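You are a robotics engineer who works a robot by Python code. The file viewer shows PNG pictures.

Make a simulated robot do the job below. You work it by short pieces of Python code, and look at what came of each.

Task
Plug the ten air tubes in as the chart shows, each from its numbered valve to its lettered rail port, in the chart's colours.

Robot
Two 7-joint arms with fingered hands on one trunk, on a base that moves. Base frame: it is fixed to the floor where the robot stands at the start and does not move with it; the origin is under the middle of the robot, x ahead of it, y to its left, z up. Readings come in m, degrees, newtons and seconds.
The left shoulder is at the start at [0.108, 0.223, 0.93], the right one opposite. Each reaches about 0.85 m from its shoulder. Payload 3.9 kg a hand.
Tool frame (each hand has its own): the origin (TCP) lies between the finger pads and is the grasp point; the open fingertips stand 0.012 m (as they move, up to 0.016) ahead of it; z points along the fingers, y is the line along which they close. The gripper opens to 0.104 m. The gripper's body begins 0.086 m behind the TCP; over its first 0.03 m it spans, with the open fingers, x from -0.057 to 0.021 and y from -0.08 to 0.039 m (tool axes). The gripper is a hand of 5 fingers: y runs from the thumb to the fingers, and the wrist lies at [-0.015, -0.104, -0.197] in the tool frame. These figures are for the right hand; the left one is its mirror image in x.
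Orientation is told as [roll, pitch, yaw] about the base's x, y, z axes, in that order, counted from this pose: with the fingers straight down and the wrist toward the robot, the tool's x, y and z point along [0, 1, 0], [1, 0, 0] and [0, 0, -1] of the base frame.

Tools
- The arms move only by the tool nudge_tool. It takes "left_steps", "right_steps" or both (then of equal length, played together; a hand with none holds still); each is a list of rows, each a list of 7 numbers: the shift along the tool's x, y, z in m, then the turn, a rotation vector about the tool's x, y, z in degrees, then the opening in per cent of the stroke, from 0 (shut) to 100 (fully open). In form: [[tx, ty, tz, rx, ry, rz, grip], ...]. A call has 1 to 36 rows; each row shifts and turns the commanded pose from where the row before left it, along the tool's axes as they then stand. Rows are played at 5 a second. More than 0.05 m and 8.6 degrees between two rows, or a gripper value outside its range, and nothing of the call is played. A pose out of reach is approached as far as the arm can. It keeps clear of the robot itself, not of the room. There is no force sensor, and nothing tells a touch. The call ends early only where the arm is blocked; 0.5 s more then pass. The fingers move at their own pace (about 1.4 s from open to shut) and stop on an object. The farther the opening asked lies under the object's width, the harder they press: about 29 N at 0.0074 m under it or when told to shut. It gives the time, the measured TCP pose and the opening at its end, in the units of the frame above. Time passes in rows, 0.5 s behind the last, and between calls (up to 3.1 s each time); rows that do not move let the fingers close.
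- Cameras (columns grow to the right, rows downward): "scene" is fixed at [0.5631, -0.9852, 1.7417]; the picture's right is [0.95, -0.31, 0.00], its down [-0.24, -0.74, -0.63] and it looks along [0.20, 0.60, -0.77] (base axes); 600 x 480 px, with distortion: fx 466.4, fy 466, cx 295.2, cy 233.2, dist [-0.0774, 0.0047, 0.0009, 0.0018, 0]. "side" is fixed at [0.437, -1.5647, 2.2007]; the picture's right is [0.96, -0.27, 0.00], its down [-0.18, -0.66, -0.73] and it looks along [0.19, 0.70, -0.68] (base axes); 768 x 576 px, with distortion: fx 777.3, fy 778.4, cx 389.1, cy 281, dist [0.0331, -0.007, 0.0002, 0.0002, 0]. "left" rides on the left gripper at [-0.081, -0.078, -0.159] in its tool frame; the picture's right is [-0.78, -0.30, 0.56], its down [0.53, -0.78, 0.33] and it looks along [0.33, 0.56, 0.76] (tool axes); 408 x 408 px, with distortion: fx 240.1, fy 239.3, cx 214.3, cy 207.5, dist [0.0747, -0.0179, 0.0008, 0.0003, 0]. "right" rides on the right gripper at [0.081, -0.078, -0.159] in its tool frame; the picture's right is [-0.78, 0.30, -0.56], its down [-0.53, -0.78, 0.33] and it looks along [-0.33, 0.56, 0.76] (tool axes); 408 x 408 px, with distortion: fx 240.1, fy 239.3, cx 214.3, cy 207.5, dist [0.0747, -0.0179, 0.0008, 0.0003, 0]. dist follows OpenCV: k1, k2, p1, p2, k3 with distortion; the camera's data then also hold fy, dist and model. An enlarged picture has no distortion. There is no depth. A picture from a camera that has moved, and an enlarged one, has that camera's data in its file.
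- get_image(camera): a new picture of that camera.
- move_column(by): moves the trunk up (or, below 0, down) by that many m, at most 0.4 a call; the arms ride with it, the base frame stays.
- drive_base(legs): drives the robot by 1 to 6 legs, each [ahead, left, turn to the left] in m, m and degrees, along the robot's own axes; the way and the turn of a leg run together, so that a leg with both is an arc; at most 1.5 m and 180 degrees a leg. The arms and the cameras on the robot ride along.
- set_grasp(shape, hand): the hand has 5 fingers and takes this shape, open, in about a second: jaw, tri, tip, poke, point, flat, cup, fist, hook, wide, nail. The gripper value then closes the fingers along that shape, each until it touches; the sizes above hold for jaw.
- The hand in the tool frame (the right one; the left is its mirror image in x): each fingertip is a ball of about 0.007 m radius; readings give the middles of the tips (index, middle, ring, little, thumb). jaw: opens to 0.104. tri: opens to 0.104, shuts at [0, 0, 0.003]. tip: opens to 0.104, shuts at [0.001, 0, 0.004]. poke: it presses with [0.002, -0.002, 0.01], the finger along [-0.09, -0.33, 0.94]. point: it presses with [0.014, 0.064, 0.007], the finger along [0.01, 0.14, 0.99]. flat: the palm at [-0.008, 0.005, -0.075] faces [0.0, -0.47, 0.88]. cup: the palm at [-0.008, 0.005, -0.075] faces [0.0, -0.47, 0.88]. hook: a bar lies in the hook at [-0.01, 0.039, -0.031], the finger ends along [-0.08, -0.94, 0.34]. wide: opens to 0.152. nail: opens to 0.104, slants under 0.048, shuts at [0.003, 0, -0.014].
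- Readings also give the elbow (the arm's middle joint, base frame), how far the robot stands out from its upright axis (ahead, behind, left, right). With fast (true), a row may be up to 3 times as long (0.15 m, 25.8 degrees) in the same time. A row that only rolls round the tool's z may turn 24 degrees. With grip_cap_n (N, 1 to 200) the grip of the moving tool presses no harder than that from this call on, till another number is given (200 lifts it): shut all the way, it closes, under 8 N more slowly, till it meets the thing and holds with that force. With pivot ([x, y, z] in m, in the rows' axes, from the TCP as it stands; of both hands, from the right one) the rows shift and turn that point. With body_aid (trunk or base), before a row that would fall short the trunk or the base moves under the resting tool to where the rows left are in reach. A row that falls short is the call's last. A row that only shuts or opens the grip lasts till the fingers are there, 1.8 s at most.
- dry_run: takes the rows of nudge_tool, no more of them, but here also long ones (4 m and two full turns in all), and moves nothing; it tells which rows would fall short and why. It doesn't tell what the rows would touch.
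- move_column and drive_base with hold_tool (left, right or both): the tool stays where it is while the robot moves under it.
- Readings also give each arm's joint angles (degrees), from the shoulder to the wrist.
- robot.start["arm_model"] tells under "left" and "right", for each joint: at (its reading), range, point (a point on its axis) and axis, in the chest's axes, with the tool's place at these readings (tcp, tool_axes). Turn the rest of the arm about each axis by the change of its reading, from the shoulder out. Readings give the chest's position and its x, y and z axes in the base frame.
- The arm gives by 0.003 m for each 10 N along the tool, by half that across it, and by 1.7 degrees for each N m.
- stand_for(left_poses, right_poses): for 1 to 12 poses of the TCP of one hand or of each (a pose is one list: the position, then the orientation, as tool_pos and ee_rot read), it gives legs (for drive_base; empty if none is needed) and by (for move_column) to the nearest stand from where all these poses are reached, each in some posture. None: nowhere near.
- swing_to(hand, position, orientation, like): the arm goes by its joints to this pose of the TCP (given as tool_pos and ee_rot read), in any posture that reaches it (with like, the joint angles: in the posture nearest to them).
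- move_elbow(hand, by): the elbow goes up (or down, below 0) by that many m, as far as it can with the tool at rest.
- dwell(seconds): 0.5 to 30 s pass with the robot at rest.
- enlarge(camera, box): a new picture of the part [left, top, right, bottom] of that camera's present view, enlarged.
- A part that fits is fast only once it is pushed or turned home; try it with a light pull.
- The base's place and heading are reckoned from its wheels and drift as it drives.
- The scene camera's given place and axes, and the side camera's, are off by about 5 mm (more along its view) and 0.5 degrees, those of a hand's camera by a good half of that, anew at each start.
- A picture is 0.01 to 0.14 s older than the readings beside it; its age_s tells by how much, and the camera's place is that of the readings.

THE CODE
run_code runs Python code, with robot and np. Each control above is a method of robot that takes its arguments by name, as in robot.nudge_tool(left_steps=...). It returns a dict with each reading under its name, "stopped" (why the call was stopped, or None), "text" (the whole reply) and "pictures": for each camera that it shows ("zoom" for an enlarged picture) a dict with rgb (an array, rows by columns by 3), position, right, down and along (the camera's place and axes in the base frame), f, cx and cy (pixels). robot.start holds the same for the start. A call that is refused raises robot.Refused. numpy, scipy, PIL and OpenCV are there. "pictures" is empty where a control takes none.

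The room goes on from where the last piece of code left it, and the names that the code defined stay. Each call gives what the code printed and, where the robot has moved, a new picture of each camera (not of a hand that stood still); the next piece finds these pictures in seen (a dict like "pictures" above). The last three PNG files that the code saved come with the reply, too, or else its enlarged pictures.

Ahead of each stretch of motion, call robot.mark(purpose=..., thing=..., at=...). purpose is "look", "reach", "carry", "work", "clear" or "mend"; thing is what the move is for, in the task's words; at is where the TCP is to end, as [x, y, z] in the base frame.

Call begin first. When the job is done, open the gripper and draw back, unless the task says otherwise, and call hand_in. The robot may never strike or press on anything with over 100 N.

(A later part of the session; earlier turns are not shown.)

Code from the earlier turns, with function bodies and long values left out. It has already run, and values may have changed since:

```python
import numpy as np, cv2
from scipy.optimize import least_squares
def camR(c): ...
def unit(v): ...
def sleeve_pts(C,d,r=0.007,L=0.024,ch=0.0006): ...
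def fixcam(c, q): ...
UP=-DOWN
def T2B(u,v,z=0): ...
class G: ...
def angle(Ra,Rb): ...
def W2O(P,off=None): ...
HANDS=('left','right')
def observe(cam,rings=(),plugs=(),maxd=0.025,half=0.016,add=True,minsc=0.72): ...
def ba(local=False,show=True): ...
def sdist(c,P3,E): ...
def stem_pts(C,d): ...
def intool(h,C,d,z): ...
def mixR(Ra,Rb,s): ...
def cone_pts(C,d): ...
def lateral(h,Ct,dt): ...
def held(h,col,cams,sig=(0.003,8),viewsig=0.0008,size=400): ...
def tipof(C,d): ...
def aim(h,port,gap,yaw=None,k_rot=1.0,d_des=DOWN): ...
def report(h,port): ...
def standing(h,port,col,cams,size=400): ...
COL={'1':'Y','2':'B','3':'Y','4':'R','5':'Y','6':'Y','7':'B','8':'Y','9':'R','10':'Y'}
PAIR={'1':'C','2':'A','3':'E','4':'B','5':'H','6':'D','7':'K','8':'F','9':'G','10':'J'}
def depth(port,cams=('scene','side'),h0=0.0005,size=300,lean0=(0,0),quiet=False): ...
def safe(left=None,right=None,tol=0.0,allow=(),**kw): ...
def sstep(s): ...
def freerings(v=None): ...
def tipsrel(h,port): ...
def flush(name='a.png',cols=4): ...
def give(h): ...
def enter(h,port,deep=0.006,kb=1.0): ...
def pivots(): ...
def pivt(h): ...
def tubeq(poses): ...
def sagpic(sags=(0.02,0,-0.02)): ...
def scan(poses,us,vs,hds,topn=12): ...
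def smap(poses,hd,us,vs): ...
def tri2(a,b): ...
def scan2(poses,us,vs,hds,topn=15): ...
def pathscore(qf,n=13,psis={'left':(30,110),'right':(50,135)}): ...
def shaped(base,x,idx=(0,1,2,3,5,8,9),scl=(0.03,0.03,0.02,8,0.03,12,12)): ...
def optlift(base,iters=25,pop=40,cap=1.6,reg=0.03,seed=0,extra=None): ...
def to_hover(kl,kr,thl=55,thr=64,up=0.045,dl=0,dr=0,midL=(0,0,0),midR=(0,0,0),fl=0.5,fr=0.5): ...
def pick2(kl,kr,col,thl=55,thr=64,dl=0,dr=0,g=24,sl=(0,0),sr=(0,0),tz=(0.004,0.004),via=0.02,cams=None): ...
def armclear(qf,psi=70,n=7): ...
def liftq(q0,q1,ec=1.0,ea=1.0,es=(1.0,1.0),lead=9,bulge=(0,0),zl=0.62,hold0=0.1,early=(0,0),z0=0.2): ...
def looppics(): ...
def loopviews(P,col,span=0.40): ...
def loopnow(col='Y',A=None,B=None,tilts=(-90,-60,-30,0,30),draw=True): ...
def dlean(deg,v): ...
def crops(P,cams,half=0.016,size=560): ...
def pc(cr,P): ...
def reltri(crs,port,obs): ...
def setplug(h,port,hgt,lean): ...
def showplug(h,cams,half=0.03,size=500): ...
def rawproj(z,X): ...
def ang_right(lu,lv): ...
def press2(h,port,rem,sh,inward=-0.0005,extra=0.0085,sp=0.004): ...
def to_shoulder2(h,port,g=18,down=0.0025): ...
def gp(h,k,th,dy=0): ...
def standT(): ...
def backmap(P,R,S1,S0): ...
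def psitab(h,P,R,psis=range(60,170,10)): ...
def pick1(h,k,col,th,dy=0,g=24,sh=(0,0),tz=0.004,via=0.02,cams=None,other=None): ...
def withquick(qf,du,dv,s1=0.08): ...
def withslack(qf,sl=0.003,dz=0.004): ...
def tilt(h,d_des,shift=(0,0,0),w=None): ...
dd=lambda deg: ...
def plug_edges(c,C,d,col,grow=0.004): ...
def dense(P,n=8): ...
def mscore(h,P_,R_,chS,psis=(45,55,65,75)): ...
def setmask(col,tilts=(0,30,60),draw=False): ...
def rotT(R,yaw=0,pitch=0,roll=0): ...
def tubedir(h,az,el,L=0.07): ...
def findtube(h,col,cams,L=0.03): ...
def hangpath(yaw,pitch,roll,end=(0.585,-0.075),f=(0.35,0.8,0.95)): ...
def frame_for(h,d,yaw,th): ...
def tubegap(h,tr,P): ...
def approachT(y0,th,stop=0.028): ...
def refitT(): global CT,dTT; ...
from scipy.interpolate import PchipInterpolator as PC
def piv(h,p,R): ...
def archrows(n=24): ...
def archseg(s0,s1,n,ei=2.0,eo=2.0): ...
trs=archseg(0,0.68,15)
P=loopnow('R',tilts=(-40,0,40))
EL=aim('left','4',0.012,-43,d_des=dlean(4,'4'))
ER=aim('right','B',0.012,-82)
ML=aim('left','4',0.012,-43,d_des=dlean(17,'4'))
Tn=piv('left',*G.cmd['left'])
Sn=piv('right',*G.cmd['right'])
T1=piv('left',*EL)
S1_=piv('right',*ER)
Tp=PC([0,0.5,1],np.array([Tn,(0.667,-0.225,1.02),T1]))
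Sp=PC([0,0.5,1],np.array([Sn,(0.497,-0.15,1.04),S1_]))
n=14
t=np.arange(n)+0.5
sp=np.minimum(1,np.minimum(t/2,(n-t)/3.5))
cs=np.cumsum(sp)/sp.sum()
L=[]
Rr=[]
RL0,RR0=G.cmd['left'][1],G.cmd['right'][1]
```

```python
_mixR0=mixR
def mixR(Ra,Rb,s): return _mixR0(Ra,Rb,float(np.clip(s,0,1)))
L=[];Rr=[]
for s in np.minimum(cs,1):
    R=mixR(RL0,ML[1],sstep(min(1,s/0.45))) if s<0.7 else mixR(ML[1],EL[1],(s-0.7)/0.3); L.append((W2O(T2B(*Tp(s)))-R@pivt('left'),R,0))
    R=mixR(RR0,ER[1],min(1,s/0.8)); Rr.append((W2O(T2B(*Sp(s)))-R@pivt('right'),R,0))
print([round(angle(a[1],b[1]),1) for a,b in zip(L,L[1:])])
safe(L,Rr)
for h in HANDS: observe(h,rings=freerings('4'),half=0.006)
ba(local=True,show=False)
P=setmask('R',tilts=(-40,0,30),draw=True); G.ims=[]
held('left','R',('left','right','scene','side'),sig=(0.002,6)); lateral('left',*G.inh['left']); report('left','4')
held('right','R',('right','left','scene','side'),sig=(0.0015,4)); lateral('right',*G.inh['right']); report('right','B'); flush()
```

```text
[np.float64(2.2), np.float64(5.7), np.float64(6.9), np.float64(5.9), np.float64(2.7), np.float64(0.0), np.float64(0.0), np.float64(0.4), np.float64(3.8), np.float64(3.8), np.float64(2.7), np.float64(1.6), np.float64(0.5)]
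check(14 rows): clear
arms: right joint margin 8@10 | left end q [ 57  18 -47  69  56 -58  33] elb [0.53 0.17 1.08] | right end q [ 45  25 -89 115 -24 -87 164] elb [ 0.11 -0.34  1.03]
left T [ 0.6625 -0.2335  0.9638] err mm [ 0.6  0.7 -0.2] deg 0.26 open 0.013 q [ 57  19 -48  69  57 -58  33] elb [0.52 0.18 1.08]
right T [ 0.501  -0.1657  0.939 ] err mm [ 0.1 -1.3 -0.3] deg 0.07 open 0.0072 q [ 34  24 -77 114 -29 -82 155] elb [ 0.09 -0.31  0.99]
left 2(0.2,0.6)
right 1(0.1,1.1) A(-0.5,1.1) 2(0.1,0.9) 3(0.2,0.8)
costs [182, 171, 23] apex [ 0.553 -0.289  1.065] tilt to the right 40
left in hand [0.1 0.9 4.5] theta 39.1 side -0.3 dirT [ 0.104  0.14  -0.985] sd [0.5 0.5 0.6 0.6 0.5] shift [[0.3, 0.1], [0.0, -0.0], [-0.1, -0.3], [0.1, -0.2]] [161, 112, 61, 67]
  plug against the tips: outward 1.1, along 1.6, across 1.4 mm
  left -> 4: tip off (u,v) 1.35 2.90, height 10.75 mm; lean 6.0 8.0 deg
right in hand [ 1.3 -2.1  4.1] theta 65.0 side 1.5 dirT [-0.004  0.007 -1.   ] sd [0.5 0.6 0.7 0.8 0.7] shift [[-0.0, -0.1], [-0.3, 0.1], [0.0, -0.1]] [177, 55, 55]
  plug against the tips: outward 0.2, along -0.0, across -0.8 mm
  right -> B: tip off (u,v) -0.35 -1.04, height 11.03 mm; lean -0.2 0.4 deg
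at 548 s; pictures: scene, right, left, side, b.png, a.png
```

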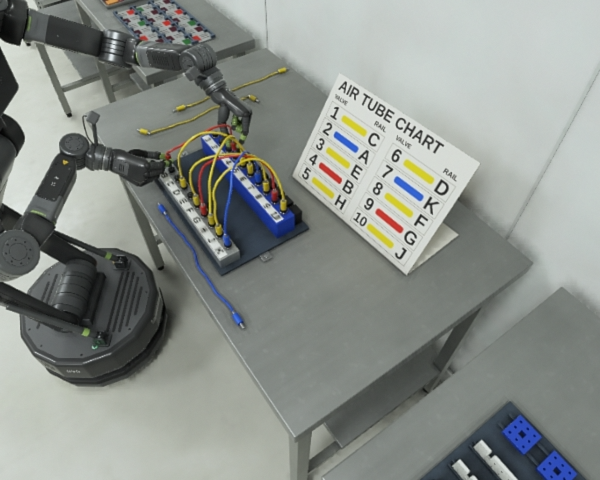

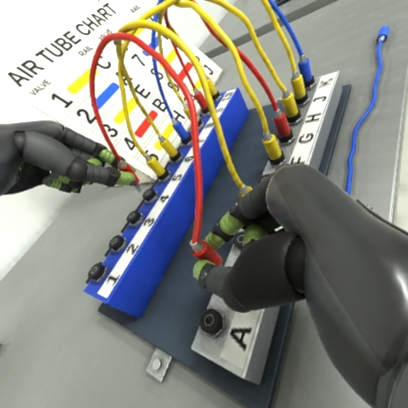

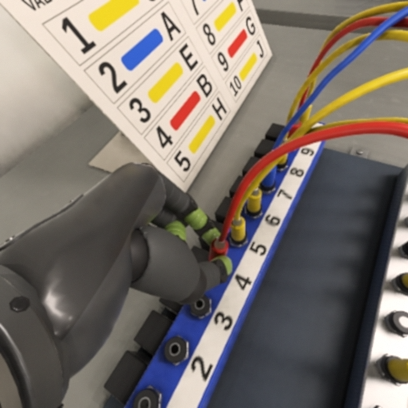

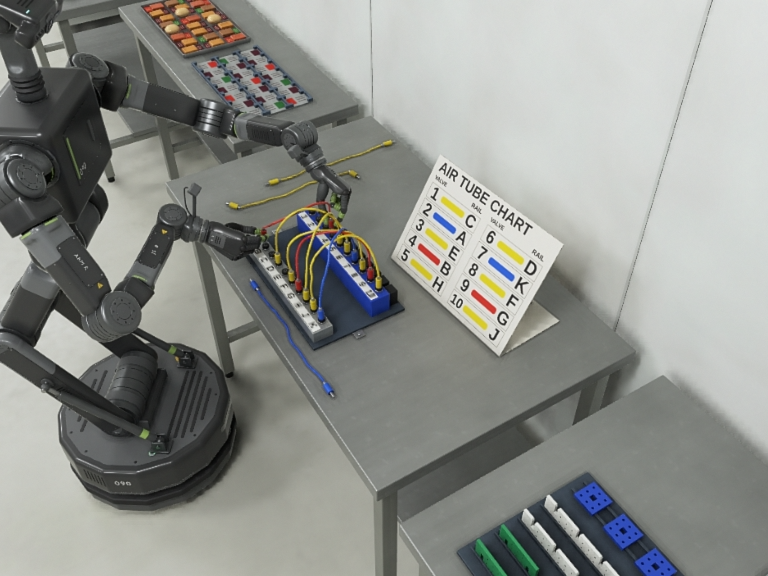

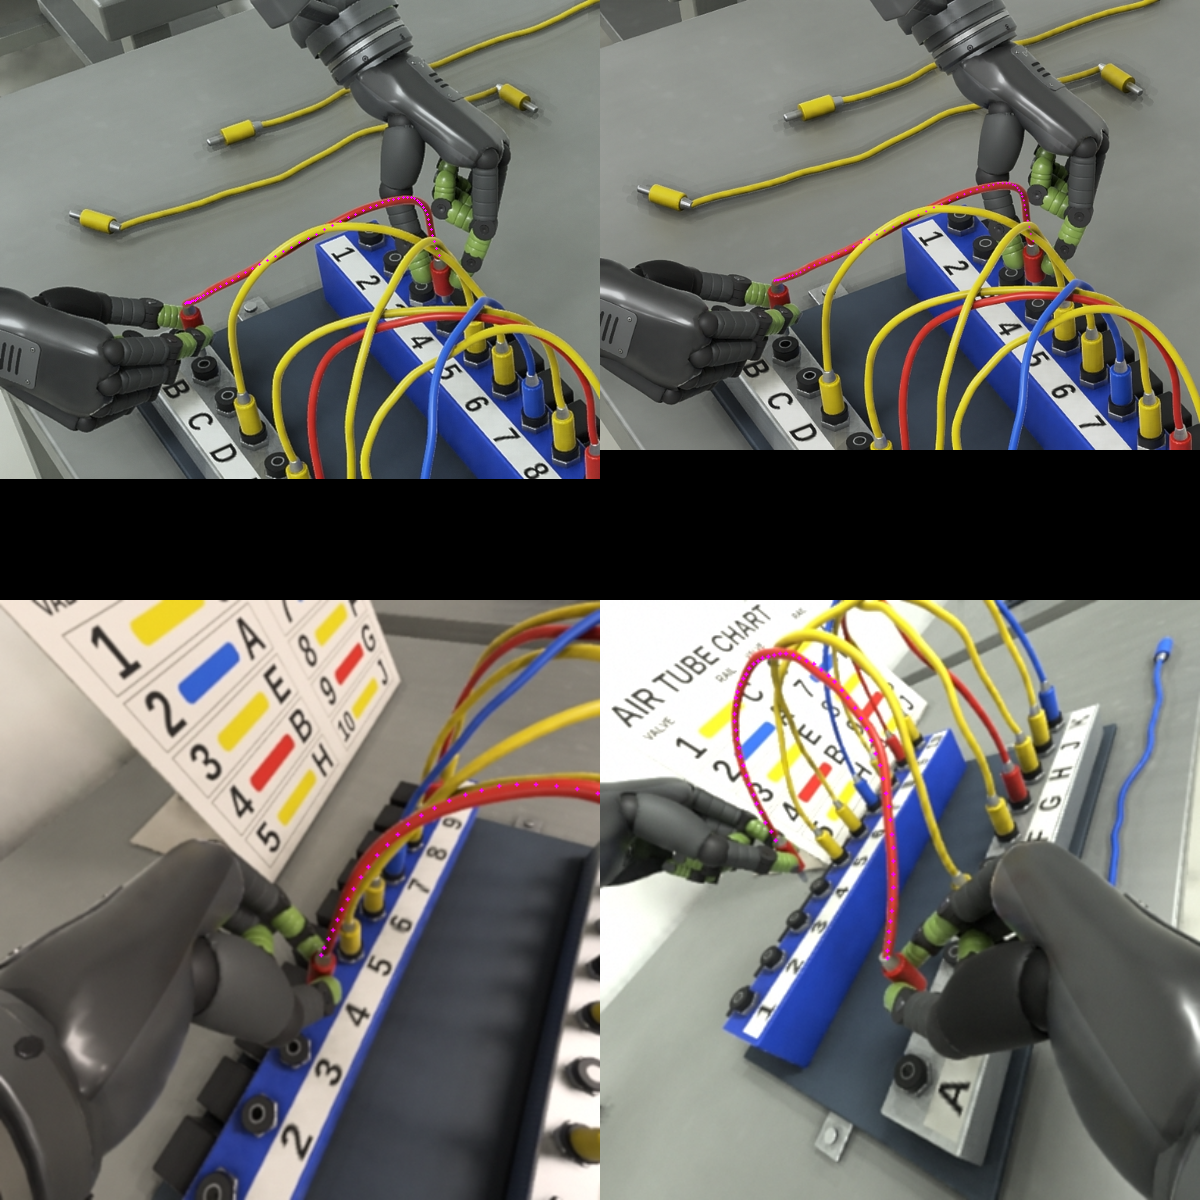

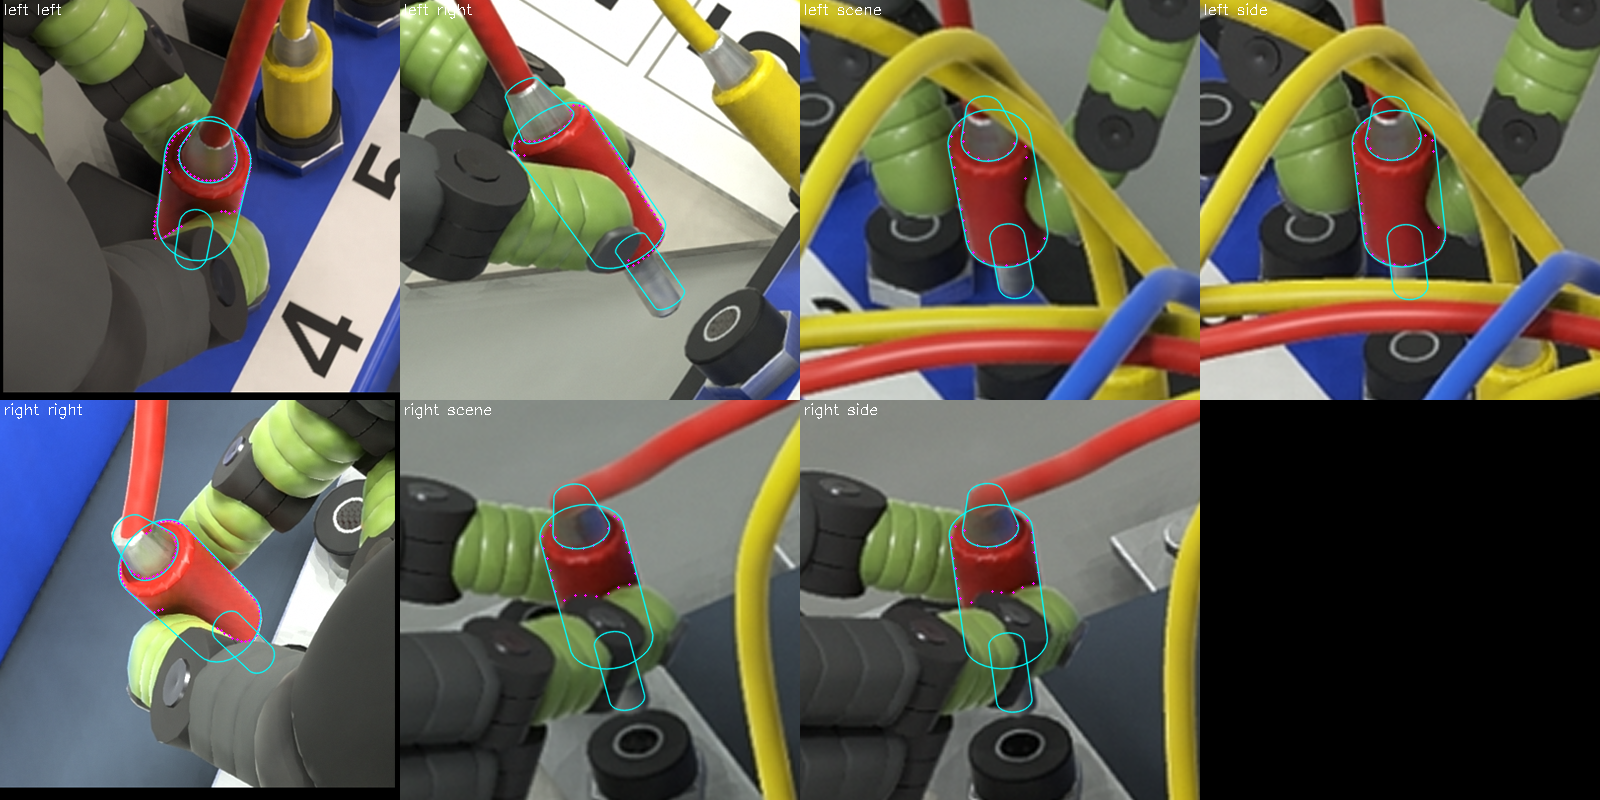

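```python
trs=[]
for h,port in (('left','4'),('right','B')):
    P_,R_=aim(h,port,0.004,k_rot=1.08 if h=='left' else 1); p,R=G.cmd[h]; Ct,dt=G.inh[h]; tt=tipof(Ct,dt); a=p+R@tt; b=P_+R_@tt
    trs.append([(a+(b-a)*f-mixR(R,R_,f)@tt,mixR(R,R_,f),0) for f in (0.2,0.5,0.8,1.0)])
safe(*trs,allow=('ports',))
def both(v,mask=True,camsL=('left','right','scene','side'),camsR=('right','left','scene','side'),tilts=(0,30)):
    G.ims=[]
    for h in HANDS: observe(h,rings=freerings(v),half=0.006)
    ba(local=True,show=False)
    if mask: setmask(COL[v],tilts=tilts,draw=False)
    G.ims=[]
    held('left',COL[v],camsL,sig=(0.002,5)); lateral('left',*G.inh['left']); a=report('left',v)
    held('right',COL[v],camsR,sig=(0.0015,4)); lateral('right',*G.inh['right']); b=report('right',PAIR[v]); flush(); return a,b
both('4')
```

```text
check(4 rows): clear
arms: clear | left end q [ 54  20 -45  66  68 -50  27] elb [0.52 0.19 1.07] | right end q [ 34  24 -78 113 -30 -81 156] elb [ 0.08 -0.31  0.99]
left T [ 0.6628 -0.2319  0.9573] err mm [-0.9  0.3  0.1] deg 0.23 open 0.013 q [ 52  20 -43  67  66 -51  26] elb [0.51 0.2  1.06]
right T [ 0.5023 -0.1637  0.9307] err mm [ 0.9 -0.2 -1.7] deg 0.21 open 0.0072 q [ 32  23 -77 113 -31 -80 154] elb [ 0.09 -0.3   0.98]
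left 2(-0.0,-0.4)
right 1(-0.8,0.8) A(-0.3,1.1) 2(-1.0,0.8) 3(-1.1,1.0) E(-0.7,1.4)
costs [12, 18] apex [ 0.565 -0.214  1.08 ] tilt to the right 4
left in hand [-1.2  1.2  5.2] theta 32.8 side -0.2 dirT [-0.079 -0.098 -0.992] sd [0.5 0.5 0.5 0.8 0.6] shift [[0.4, 0.2], [-0.5, 0.2], [-0.0, 0.3], [0.0, -0.5]] [169, 57, 67, 73]
  plug against the tips: outward 1.3, along 2.5, across 1.8 mm
  left -> 4: tip off (u,v) -3.80 -2.79, height 4.86 mm; lean -4.5 -5.6 deg
right in hand [ 1.6 -2.3  3.6] theta 65.2 side 1.5 dirT [-0.004 -0.005 -1.   ] sd [0.5 0.6 0.7 0.8 0.8] shift [[-0.1, 0.0], [0.0, 0.1], [0.1, 0.0]] [174, 55, 56]
  plug against the tips: outward -0.1, along -0.5, across -1.0 mm
  right -> B: tip off (u,v) 0.18 0.79, height 3.78 mm; lean -0.2 -0.3 deg
at 550 s; pictures: scene, right, left, side, a.png
```

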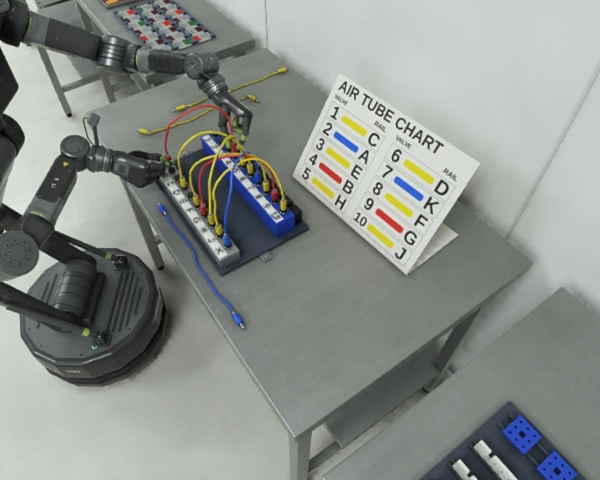

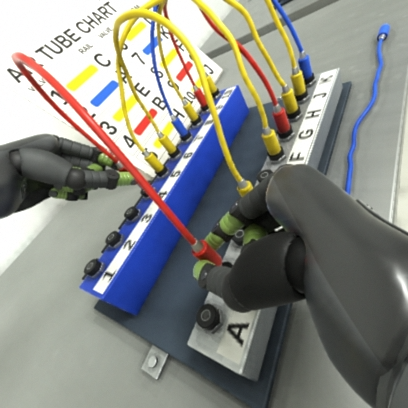

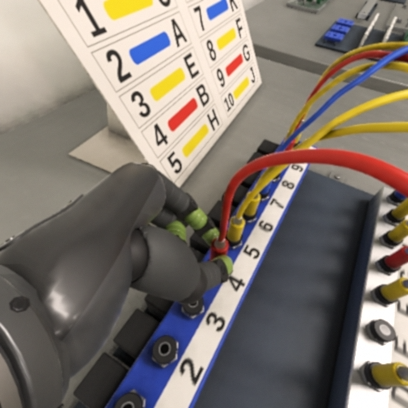

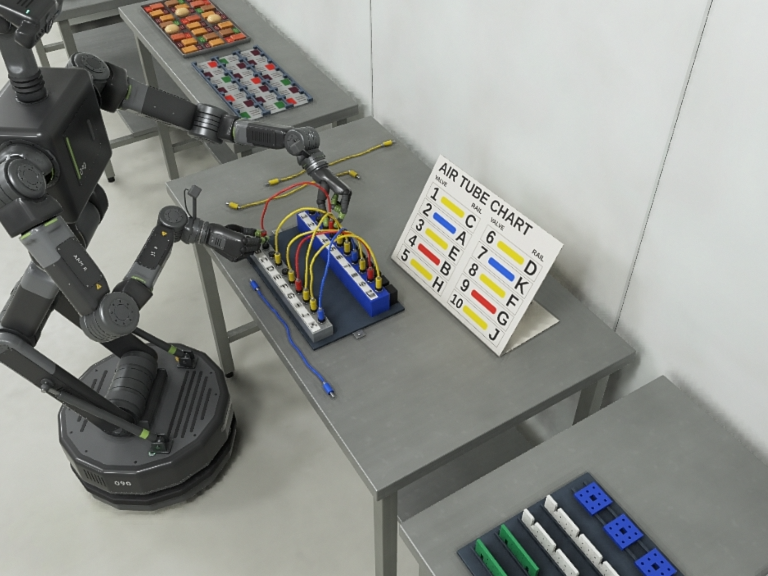

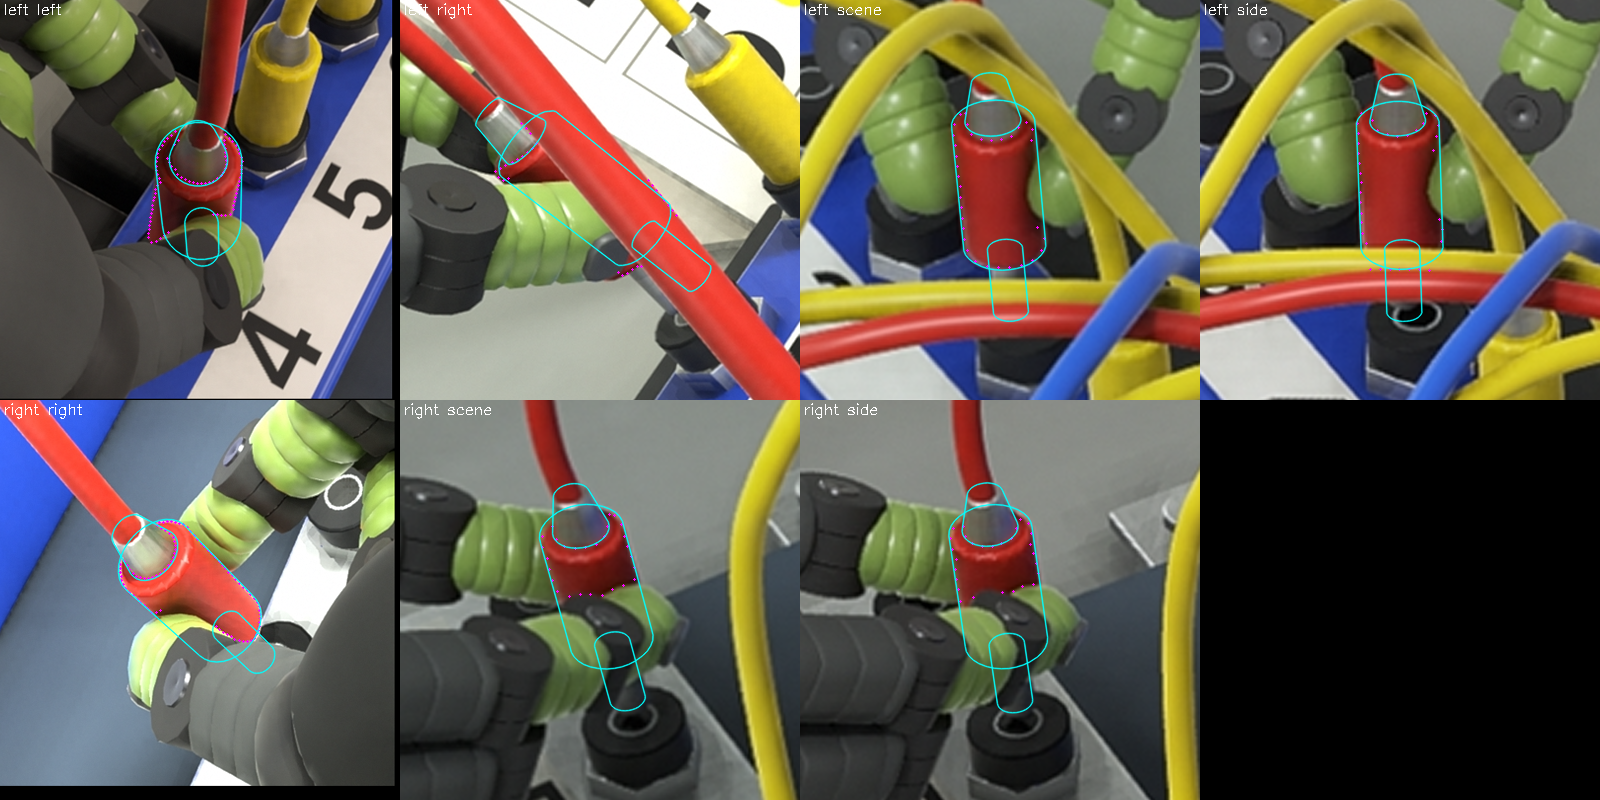

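```python
th=np.radians(40); G.inh['left']=(np.array([0.1,0.9,4.5])/1000,np.array([np.sin(th),0,np.cos(th)])); G.ims=[]
held('left','R',('left','scene','side'),sig=(0.0015,3),size=450); lateral('left',*G.inh['left']); report('left','4')
A=list(G.ims); showplug('left',('right',),size=450); G.ims=A+G.ims; flush()
```

```text
left in hand [-0.3  0.9  4.8] theta 37.6 side -1.2 dirT [-0.035 -0.025 -0.999] sd [0.5 0.6 0.7 0.8 0.5] shift [[0.2, 0.2], [0.1, -0.3], [0.2, -0.1]] [169, 67, 71]
  plug against the tips: outward 0.6, along 2.6, across 1.5 mm
  left -> 4: tip off (u,v) -2.02 0.06, height 4.38 mm; lean -2.0 -1.5 deg
at 550 s; pictures: a.png
```

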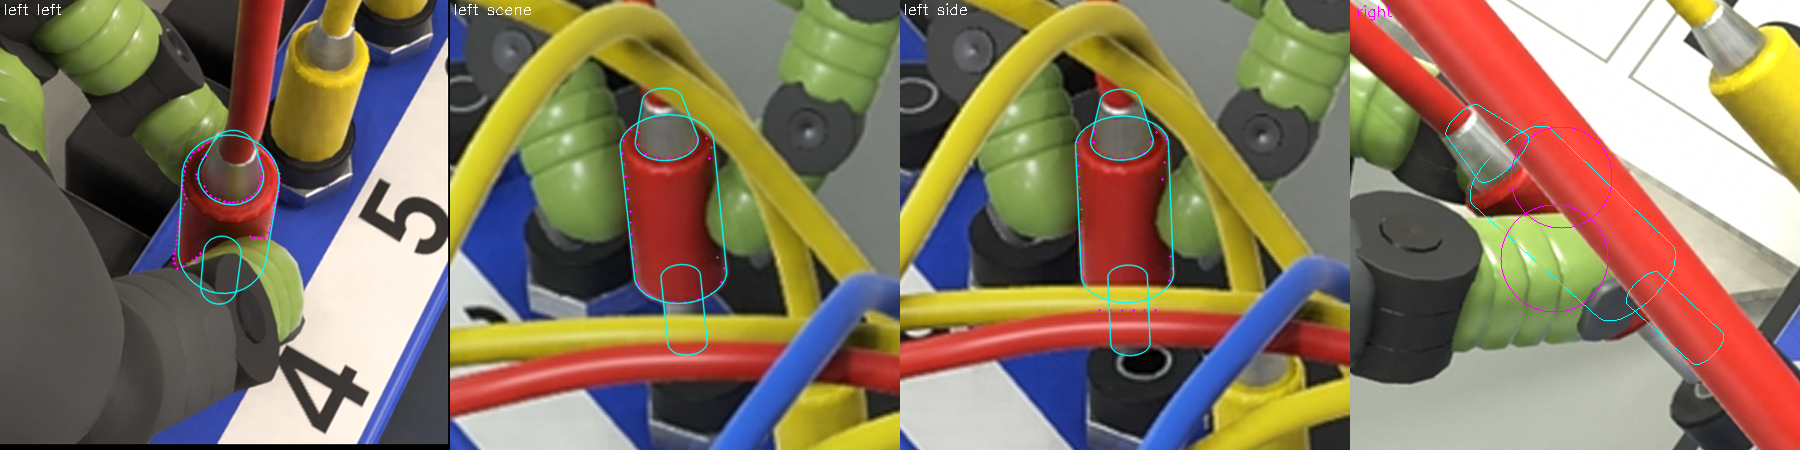

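```python
C=crops(G.po['4']+UP*0.014,('right','side','scene'),half=0.026,size=600); flush('a.png')
C2=crops(G.plug['left'][0],('left',),half=0.02,size=800); flush('b.png')
```

```text
at 550 s; pictures: a.png, b.png
```

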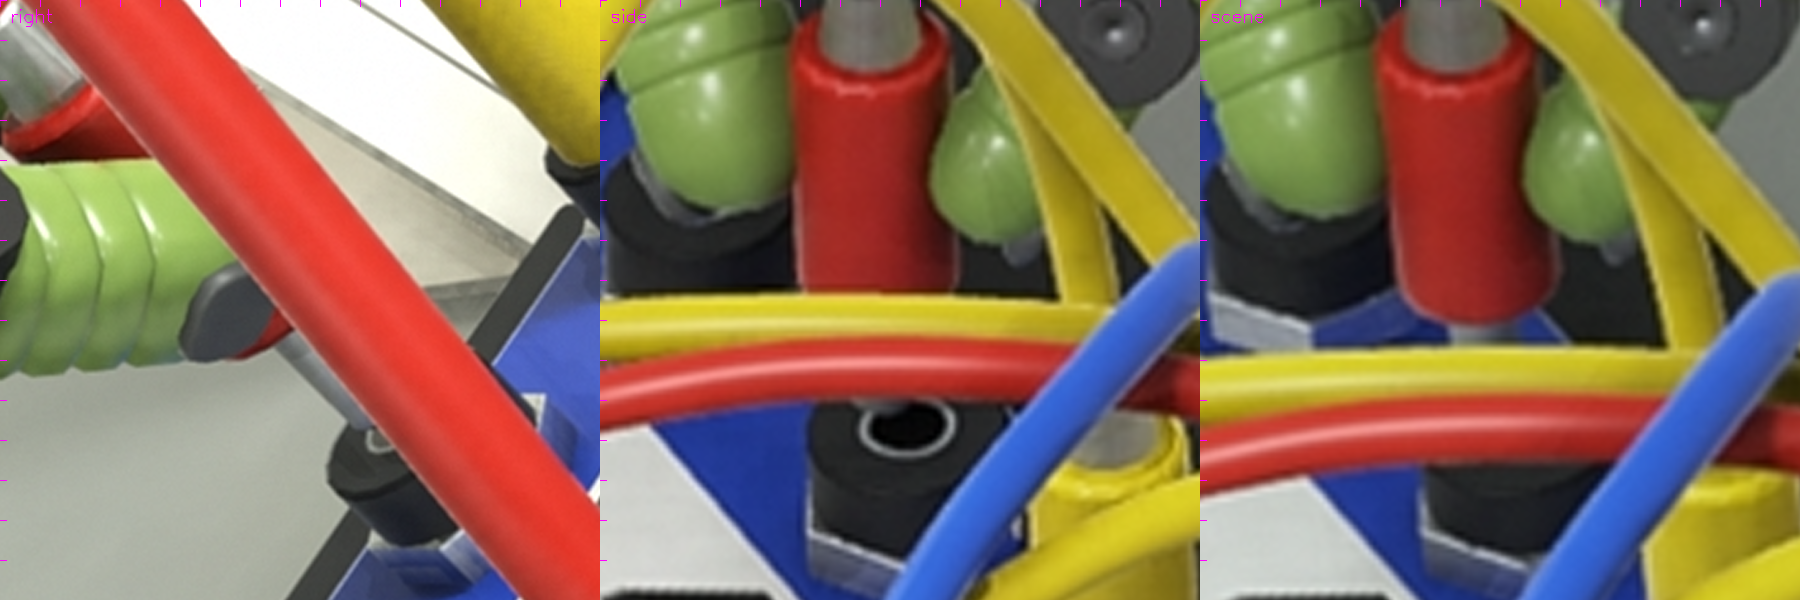

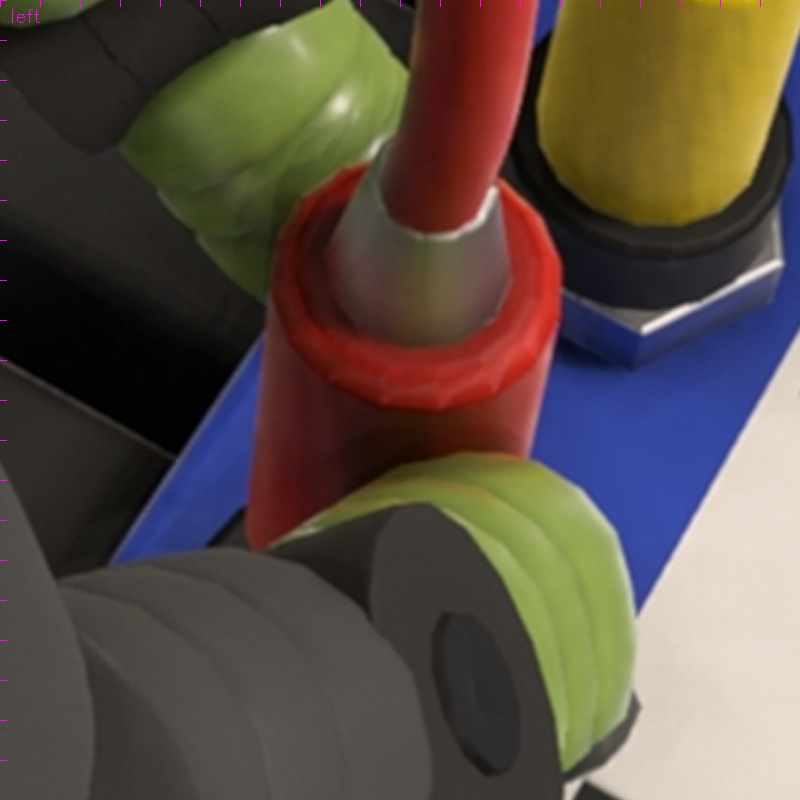

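```python
def manualfit(h,crs,pts,show=True,sigv=0.0004):
    """pts: cam -> {'sleeve':[px], 'stem':[px], 'cone':[px]} outline points in the crops"""
    cr={c[0]:c for c in crs}; C0,d0=G.plug[h]; a=unit(np.cross(d0,[1,0,0])); b=np.cross(d0,a); cams=list(pts)
    def mk(x): return C0+x[:3],unit(d0+a*x[3]+b*x[4])
    def F(x):
        C,d=mk(x); out=[x[:3]/0.003,x[3:5]/0.15,x[5:]/sigv]
        for i,cam in enumerate(cams):
            _,c,M=cr[cam]; c=fixcam(c,np.r_[x[5+2*i:7+2*i],0,0,0,0]); mpp=((C-c['position'])@camR(c)[2])/c['f']
            for part,E in pts[cam].items():
                E=(np.array(E,float)-M[:,2])/M[0,0]; S={'sleeve':sleeve_pts(C,d,G.rs,G.Ls),'stem':stem_pts(C,d),'cone':cone_pts(C,d)}[part]
                out.append(sdist(c,S,E)*mpp/0.00025)
        return np.concatenate(out)
    r=least_squares(F,np.zeros(5+2*len(cams)),x_scale=np.r_[[0.001]*3,0.03,0.03,[0.0005]*(2*len(cams))],diff_step=None); C,d=mk(r.x); G.plug[h]=(C,d)
    i=cams.index(h); G.inh[h]=intool(h,C,d,fixcam(cr[h][1],np.r_[r.x[5+2*i:7+2*i],0,0,0,0])); Ct,dt=G.inh[h]
    print('res',r.fun[5:].round(1)); print('in hand',(Ct*1000).round(1),'theta %.1f'%np.degrees(np.arctan2(abs(dt[0]),dt[2]))); lateral(h,Ct,dt)
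manualfit('left',C+C2,{'left':{'sleeve':[(272,280),(260,400),(247,535),(562,290),(547,370),(530,455),(310,192),(530,205)]},
 'right':{'stem':[(277,348),(315,386),(355,426)],'sleeve':[(8,150),(240,358),(275,345)]},
 'side':{'sleeve':[(193,70),(196,180),(198,285),(352,60),(360,280)],'stem':[(283,415)]},
 'scene':{'sleeve':[(177,70),(187,180),(197,285),(338,60),(361,265),(283,325)],'stem':[(248,342),(318,338)]}})
report('left','4'); showplug('left',('left','right','side','scene'),size=450); flush()
```

```text
res [-0.9  1.   0.5 -1.4 -0.  -0.4 -0.   0.4 -0.2 -0.5  0.  -0.2 -0.3  0.1  0.3  0.6  0.1  0.1  0.1  0.4  0.2  0.3 -0.5 -0.3  0.5 -0.6  0.3  0.1 -0.4 -0.1  0.3 -0.8  1.  -0.3  0.3 -0. ]
in hand [0.6 0.6 5.4] theta 39.9
  plug against the tips: outward 0.4, along 3.5, across 1.2 mm
  left -> 4: tip off (u,v) -1.49 1.62, height 3.29 mm; lean -1.4 1.1 deg
at 550 s; pictures: a.png
```

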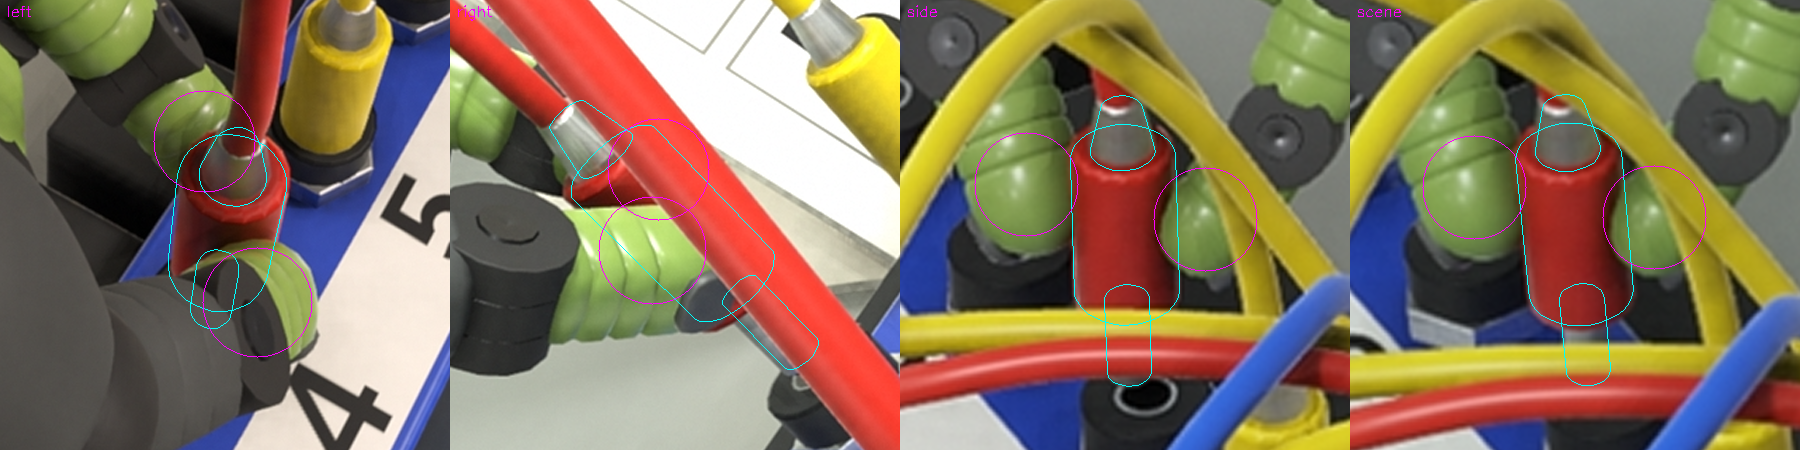

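```python
robot.mark(purpose='work',thing='red air tube',at=[float(x) for x in G.po['4']+UP*0.025])
safe(enter('left','4',deep=0.005,kb=0.3),enter('right','B',deep=0.005),allow=('ports',))
both('4',camsL=('left','scene','side')); print(give('left'),give('right'))
C=crops(G.po['4']+UP*0.008,('right','side','scene'),half=0.02,size=500); flush('b.png')
```

```text
check(5 rows): clear
arms: clear | left end q [ 52  19 -44  65  67 -49  25] elb [0.52 0.18 1.06] | right end q [ 32  24 -77 112 -32 -79 155] elb [ 0.08 -0.31  0.98]
left T [ 0.6636 -0.233   0.9499] err mm [-1.   0.6  1.1] deg 0.22 open 0.0133 q [ 52  20 -44  66  67 -49  25] elb [0.52 0.2  1.06]
right T [ 0.5014 -0.1657  0.9241] err mm [ 0.6 -1.5  0.5] deg 0.13 open 0.0096 q [ 31  23 -77 112 -32 -79 156] elb [ 0.08 -0.3   0.98]
left 2(-0.8,-0.7)
right 1(0.7,-0.4) A(0.3,-0.3) 2(0.6,-0.5) 3(0.6,-0.6) E(0.3,-1.0)
costs [11, 13] apex [ 0.565 -0.212  1.072] tilt to the right 3
left in hand [-0.5  1.2  4.7] theta 36.6 side -1.5 dirT [-0.037 -0.044 -0.998] sd [0.5 0.7 0.7 1.1 0.7] shift [[0.4, 0.4], [0.1, -0.7], [0.3, 0.3]] [172, 61, 60]
  plug against the tips: outward 0.7, along 2.3, across 1.8 mm
  left -> 4: tip off (u,v) -0.52 -1.73, height -2.69 mm; lean -2.1 -2.5 deg
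right in hand [ 1.9 -2.6  3.2] theta 65.5 side 2.1 dirT [-0.002 -0.009 -1.   ] sd [0.5 0.6 0.7 0.7 0.7] shift [[-0.1, 0.0], [0.0, 0.2], [0.0, 0.1]] [179, 58, 60]
  plug against the tips: outward 0.1, along -1.1, across -0.6 mm
  right -> B: tip off (u,v) -0.52 0.22, height -3.06 mm; lean -0.1 -0.5 deg
0.0010905493905701835 0.0005487058582721582
at 551 s; pictures: scene, right, left, side, a.png, b.png
```

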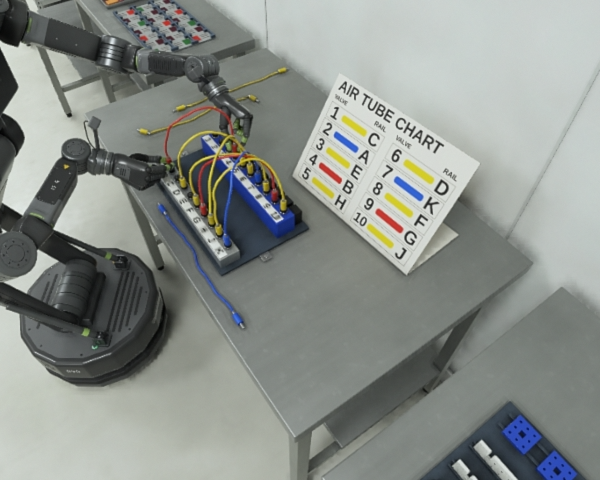

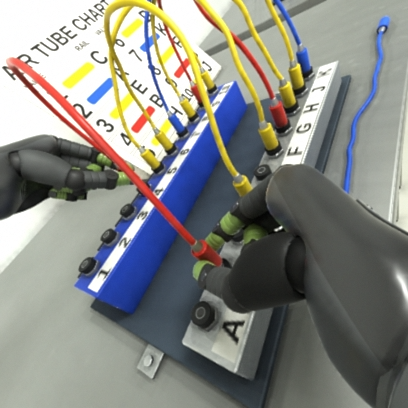

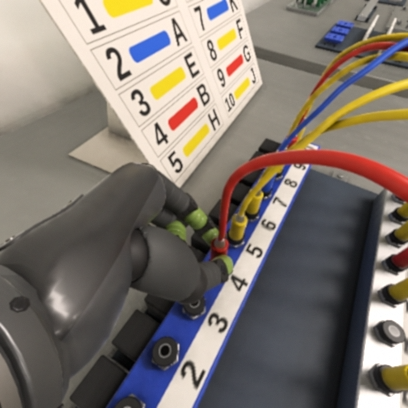

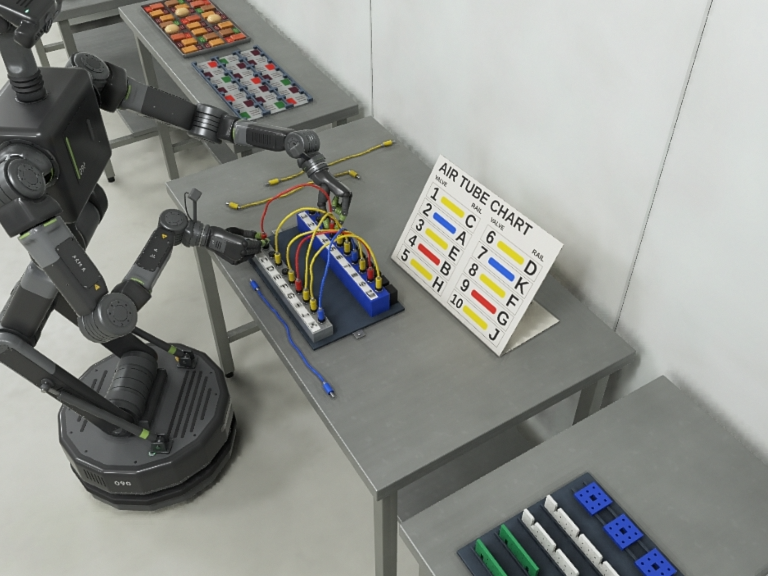

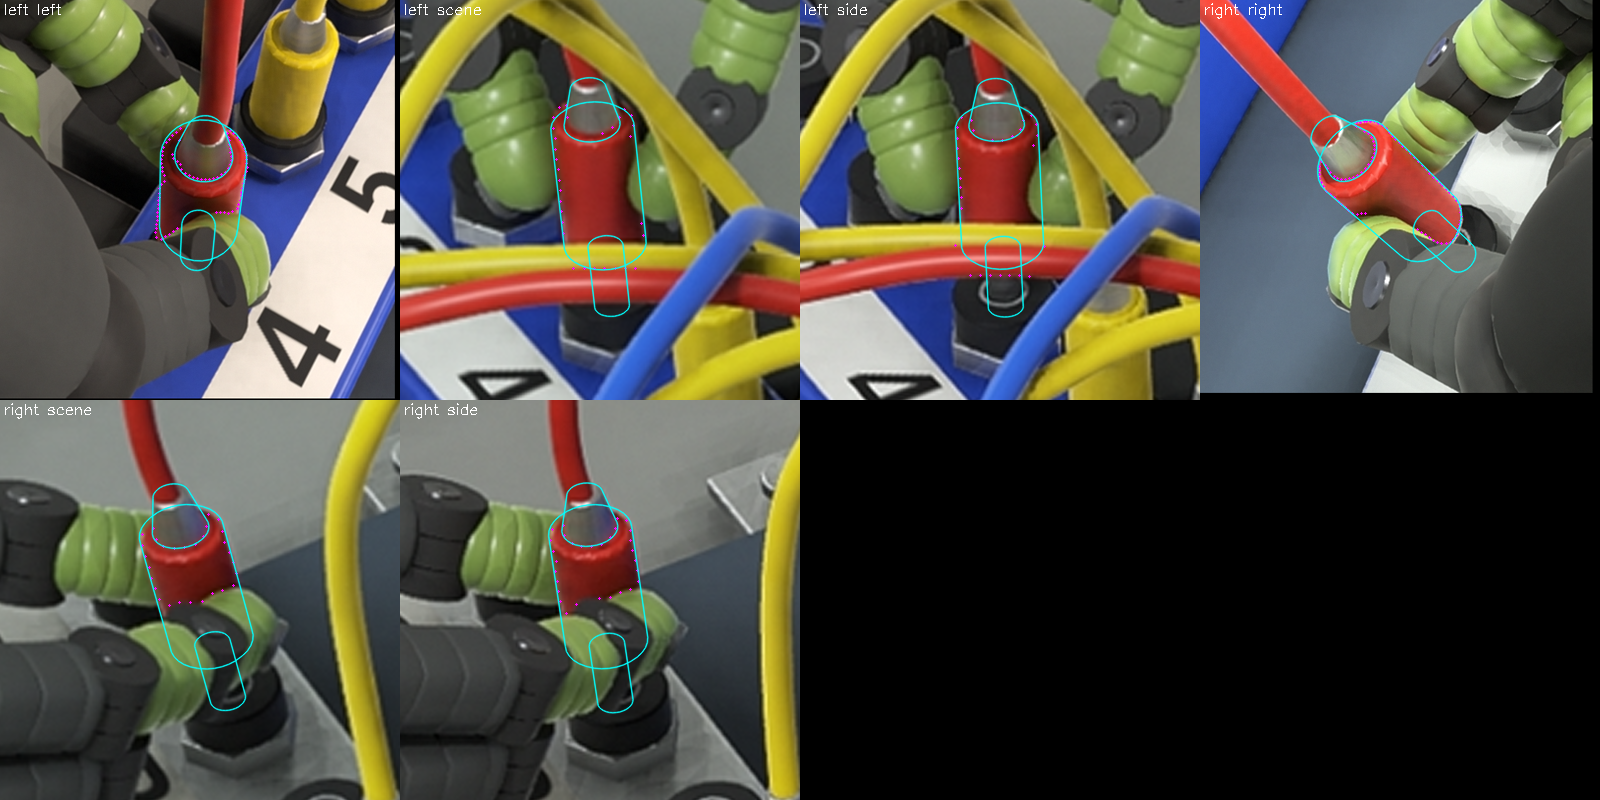

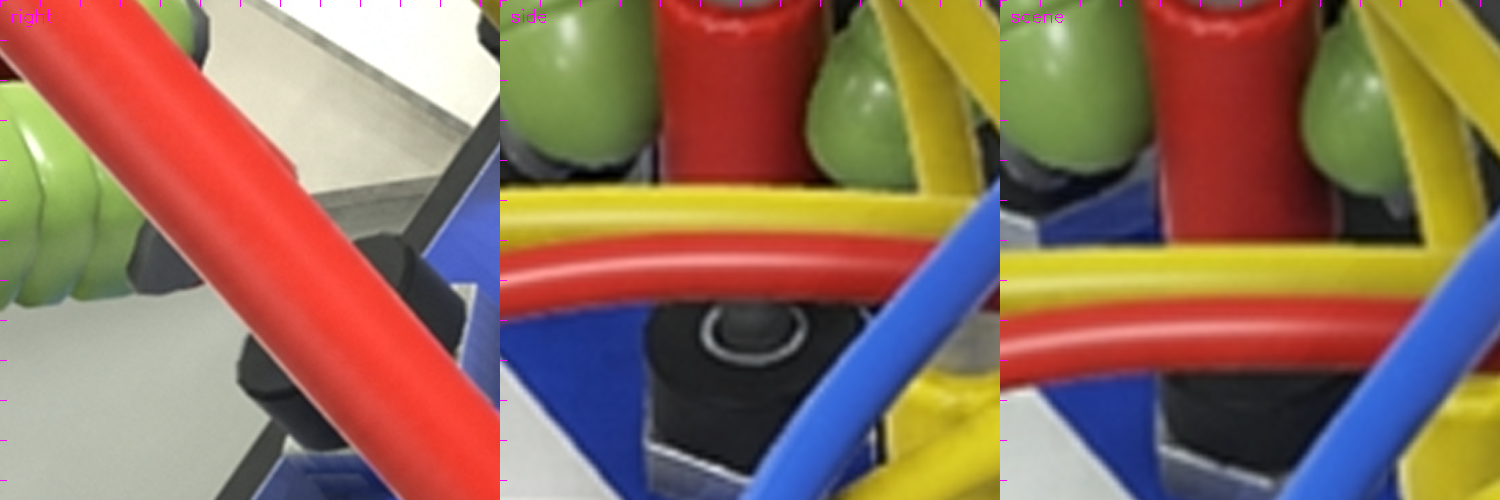

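```python
setplug('left','4',0.0094,(-1,-0.5))
safe(to_shoulder2('left','4',g=18,down=0.001),allow=('ports','arches'))
G.ims=[]
for h in HANDS: observe(h,rings=freerings('4'),half=0.006)
ba(local=True,show=False)
G.tubemask=None
A_,B_=G.po['4']+UP*0.04,pivots()[1]; P=loopnow('R',A=A_,B=B_,tilts=(-30,0,30),draw=False); G.tubemask=np.vstack([dense(P[:14])[10:],dense(P[-30:])[:-10]]); G.ims=[]
r=depth('4',('left','right','scene','side'),h0=0.009,size=450); G.plug['left']=(r[2],r[3]); Pk=G.plug['left']
standing('left','4','R',('left','right','scene','side'),size=450); print(G.inh['left']); tipsrel('left','4'); flush()
```

```text
plug against the tips: outward -0.4, along 3.0, across 1.1 mm
  left -> 4: tip off (u,v) -0.02 -0.01, height -3.30 mm; lean -1.0 -0.5 deg
check(9 rows): clear
arms: clear | left end q [ 53  19 -44  66  66 -50  26] elb [0.52 0.18 1.07]
left T [ 0.6651 -0.2357  0.9646] err mm [-0.   0.1 -0.7] deg 0.19 open 0.0196 q [ 53  20 -44  67  67 -50  27] elb [0.52 0.2  1.07]
left 2(0.3,-1.1)
right 1(0.7,-0.2) A(0.4,-0.2) 2(0.7,-0.3) 3(0.6,-0.4) E(0.4,-0.9)
costs [12, 13, 15] apex [ 0.575 -0.22   1.078] tilt to the right 4
4: sleeve 8.96 mm above the collar, lean 0.6 1.8 [148, 94, 77, 72]
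  left -> 4: tip off (u,v) 0.32 0.24, height -3.86 mm; lean 1.0 2.5 deg
  plug against the tips: outward 1.4, along -2.7, across -0.5 mm
   [144, 92, 75, 73] [[0.4, 0.1], [-0.1, 0.1], [0.0, -0.0], [0.2, -0.1]]
(array([ 0.0099, -0.0015,  0.0165]), array([ 0.6721, -0.0431,  0.7392]))
  tips rel port: index [ 14.2 -12.5  38. ] thumb [-11.4  10.9  37.7] mid [ 1.4 -0.8 37.8] tcp [ 3.   0.7 40.7]
at 554 s; pictures: scene, left, side, a.png
```

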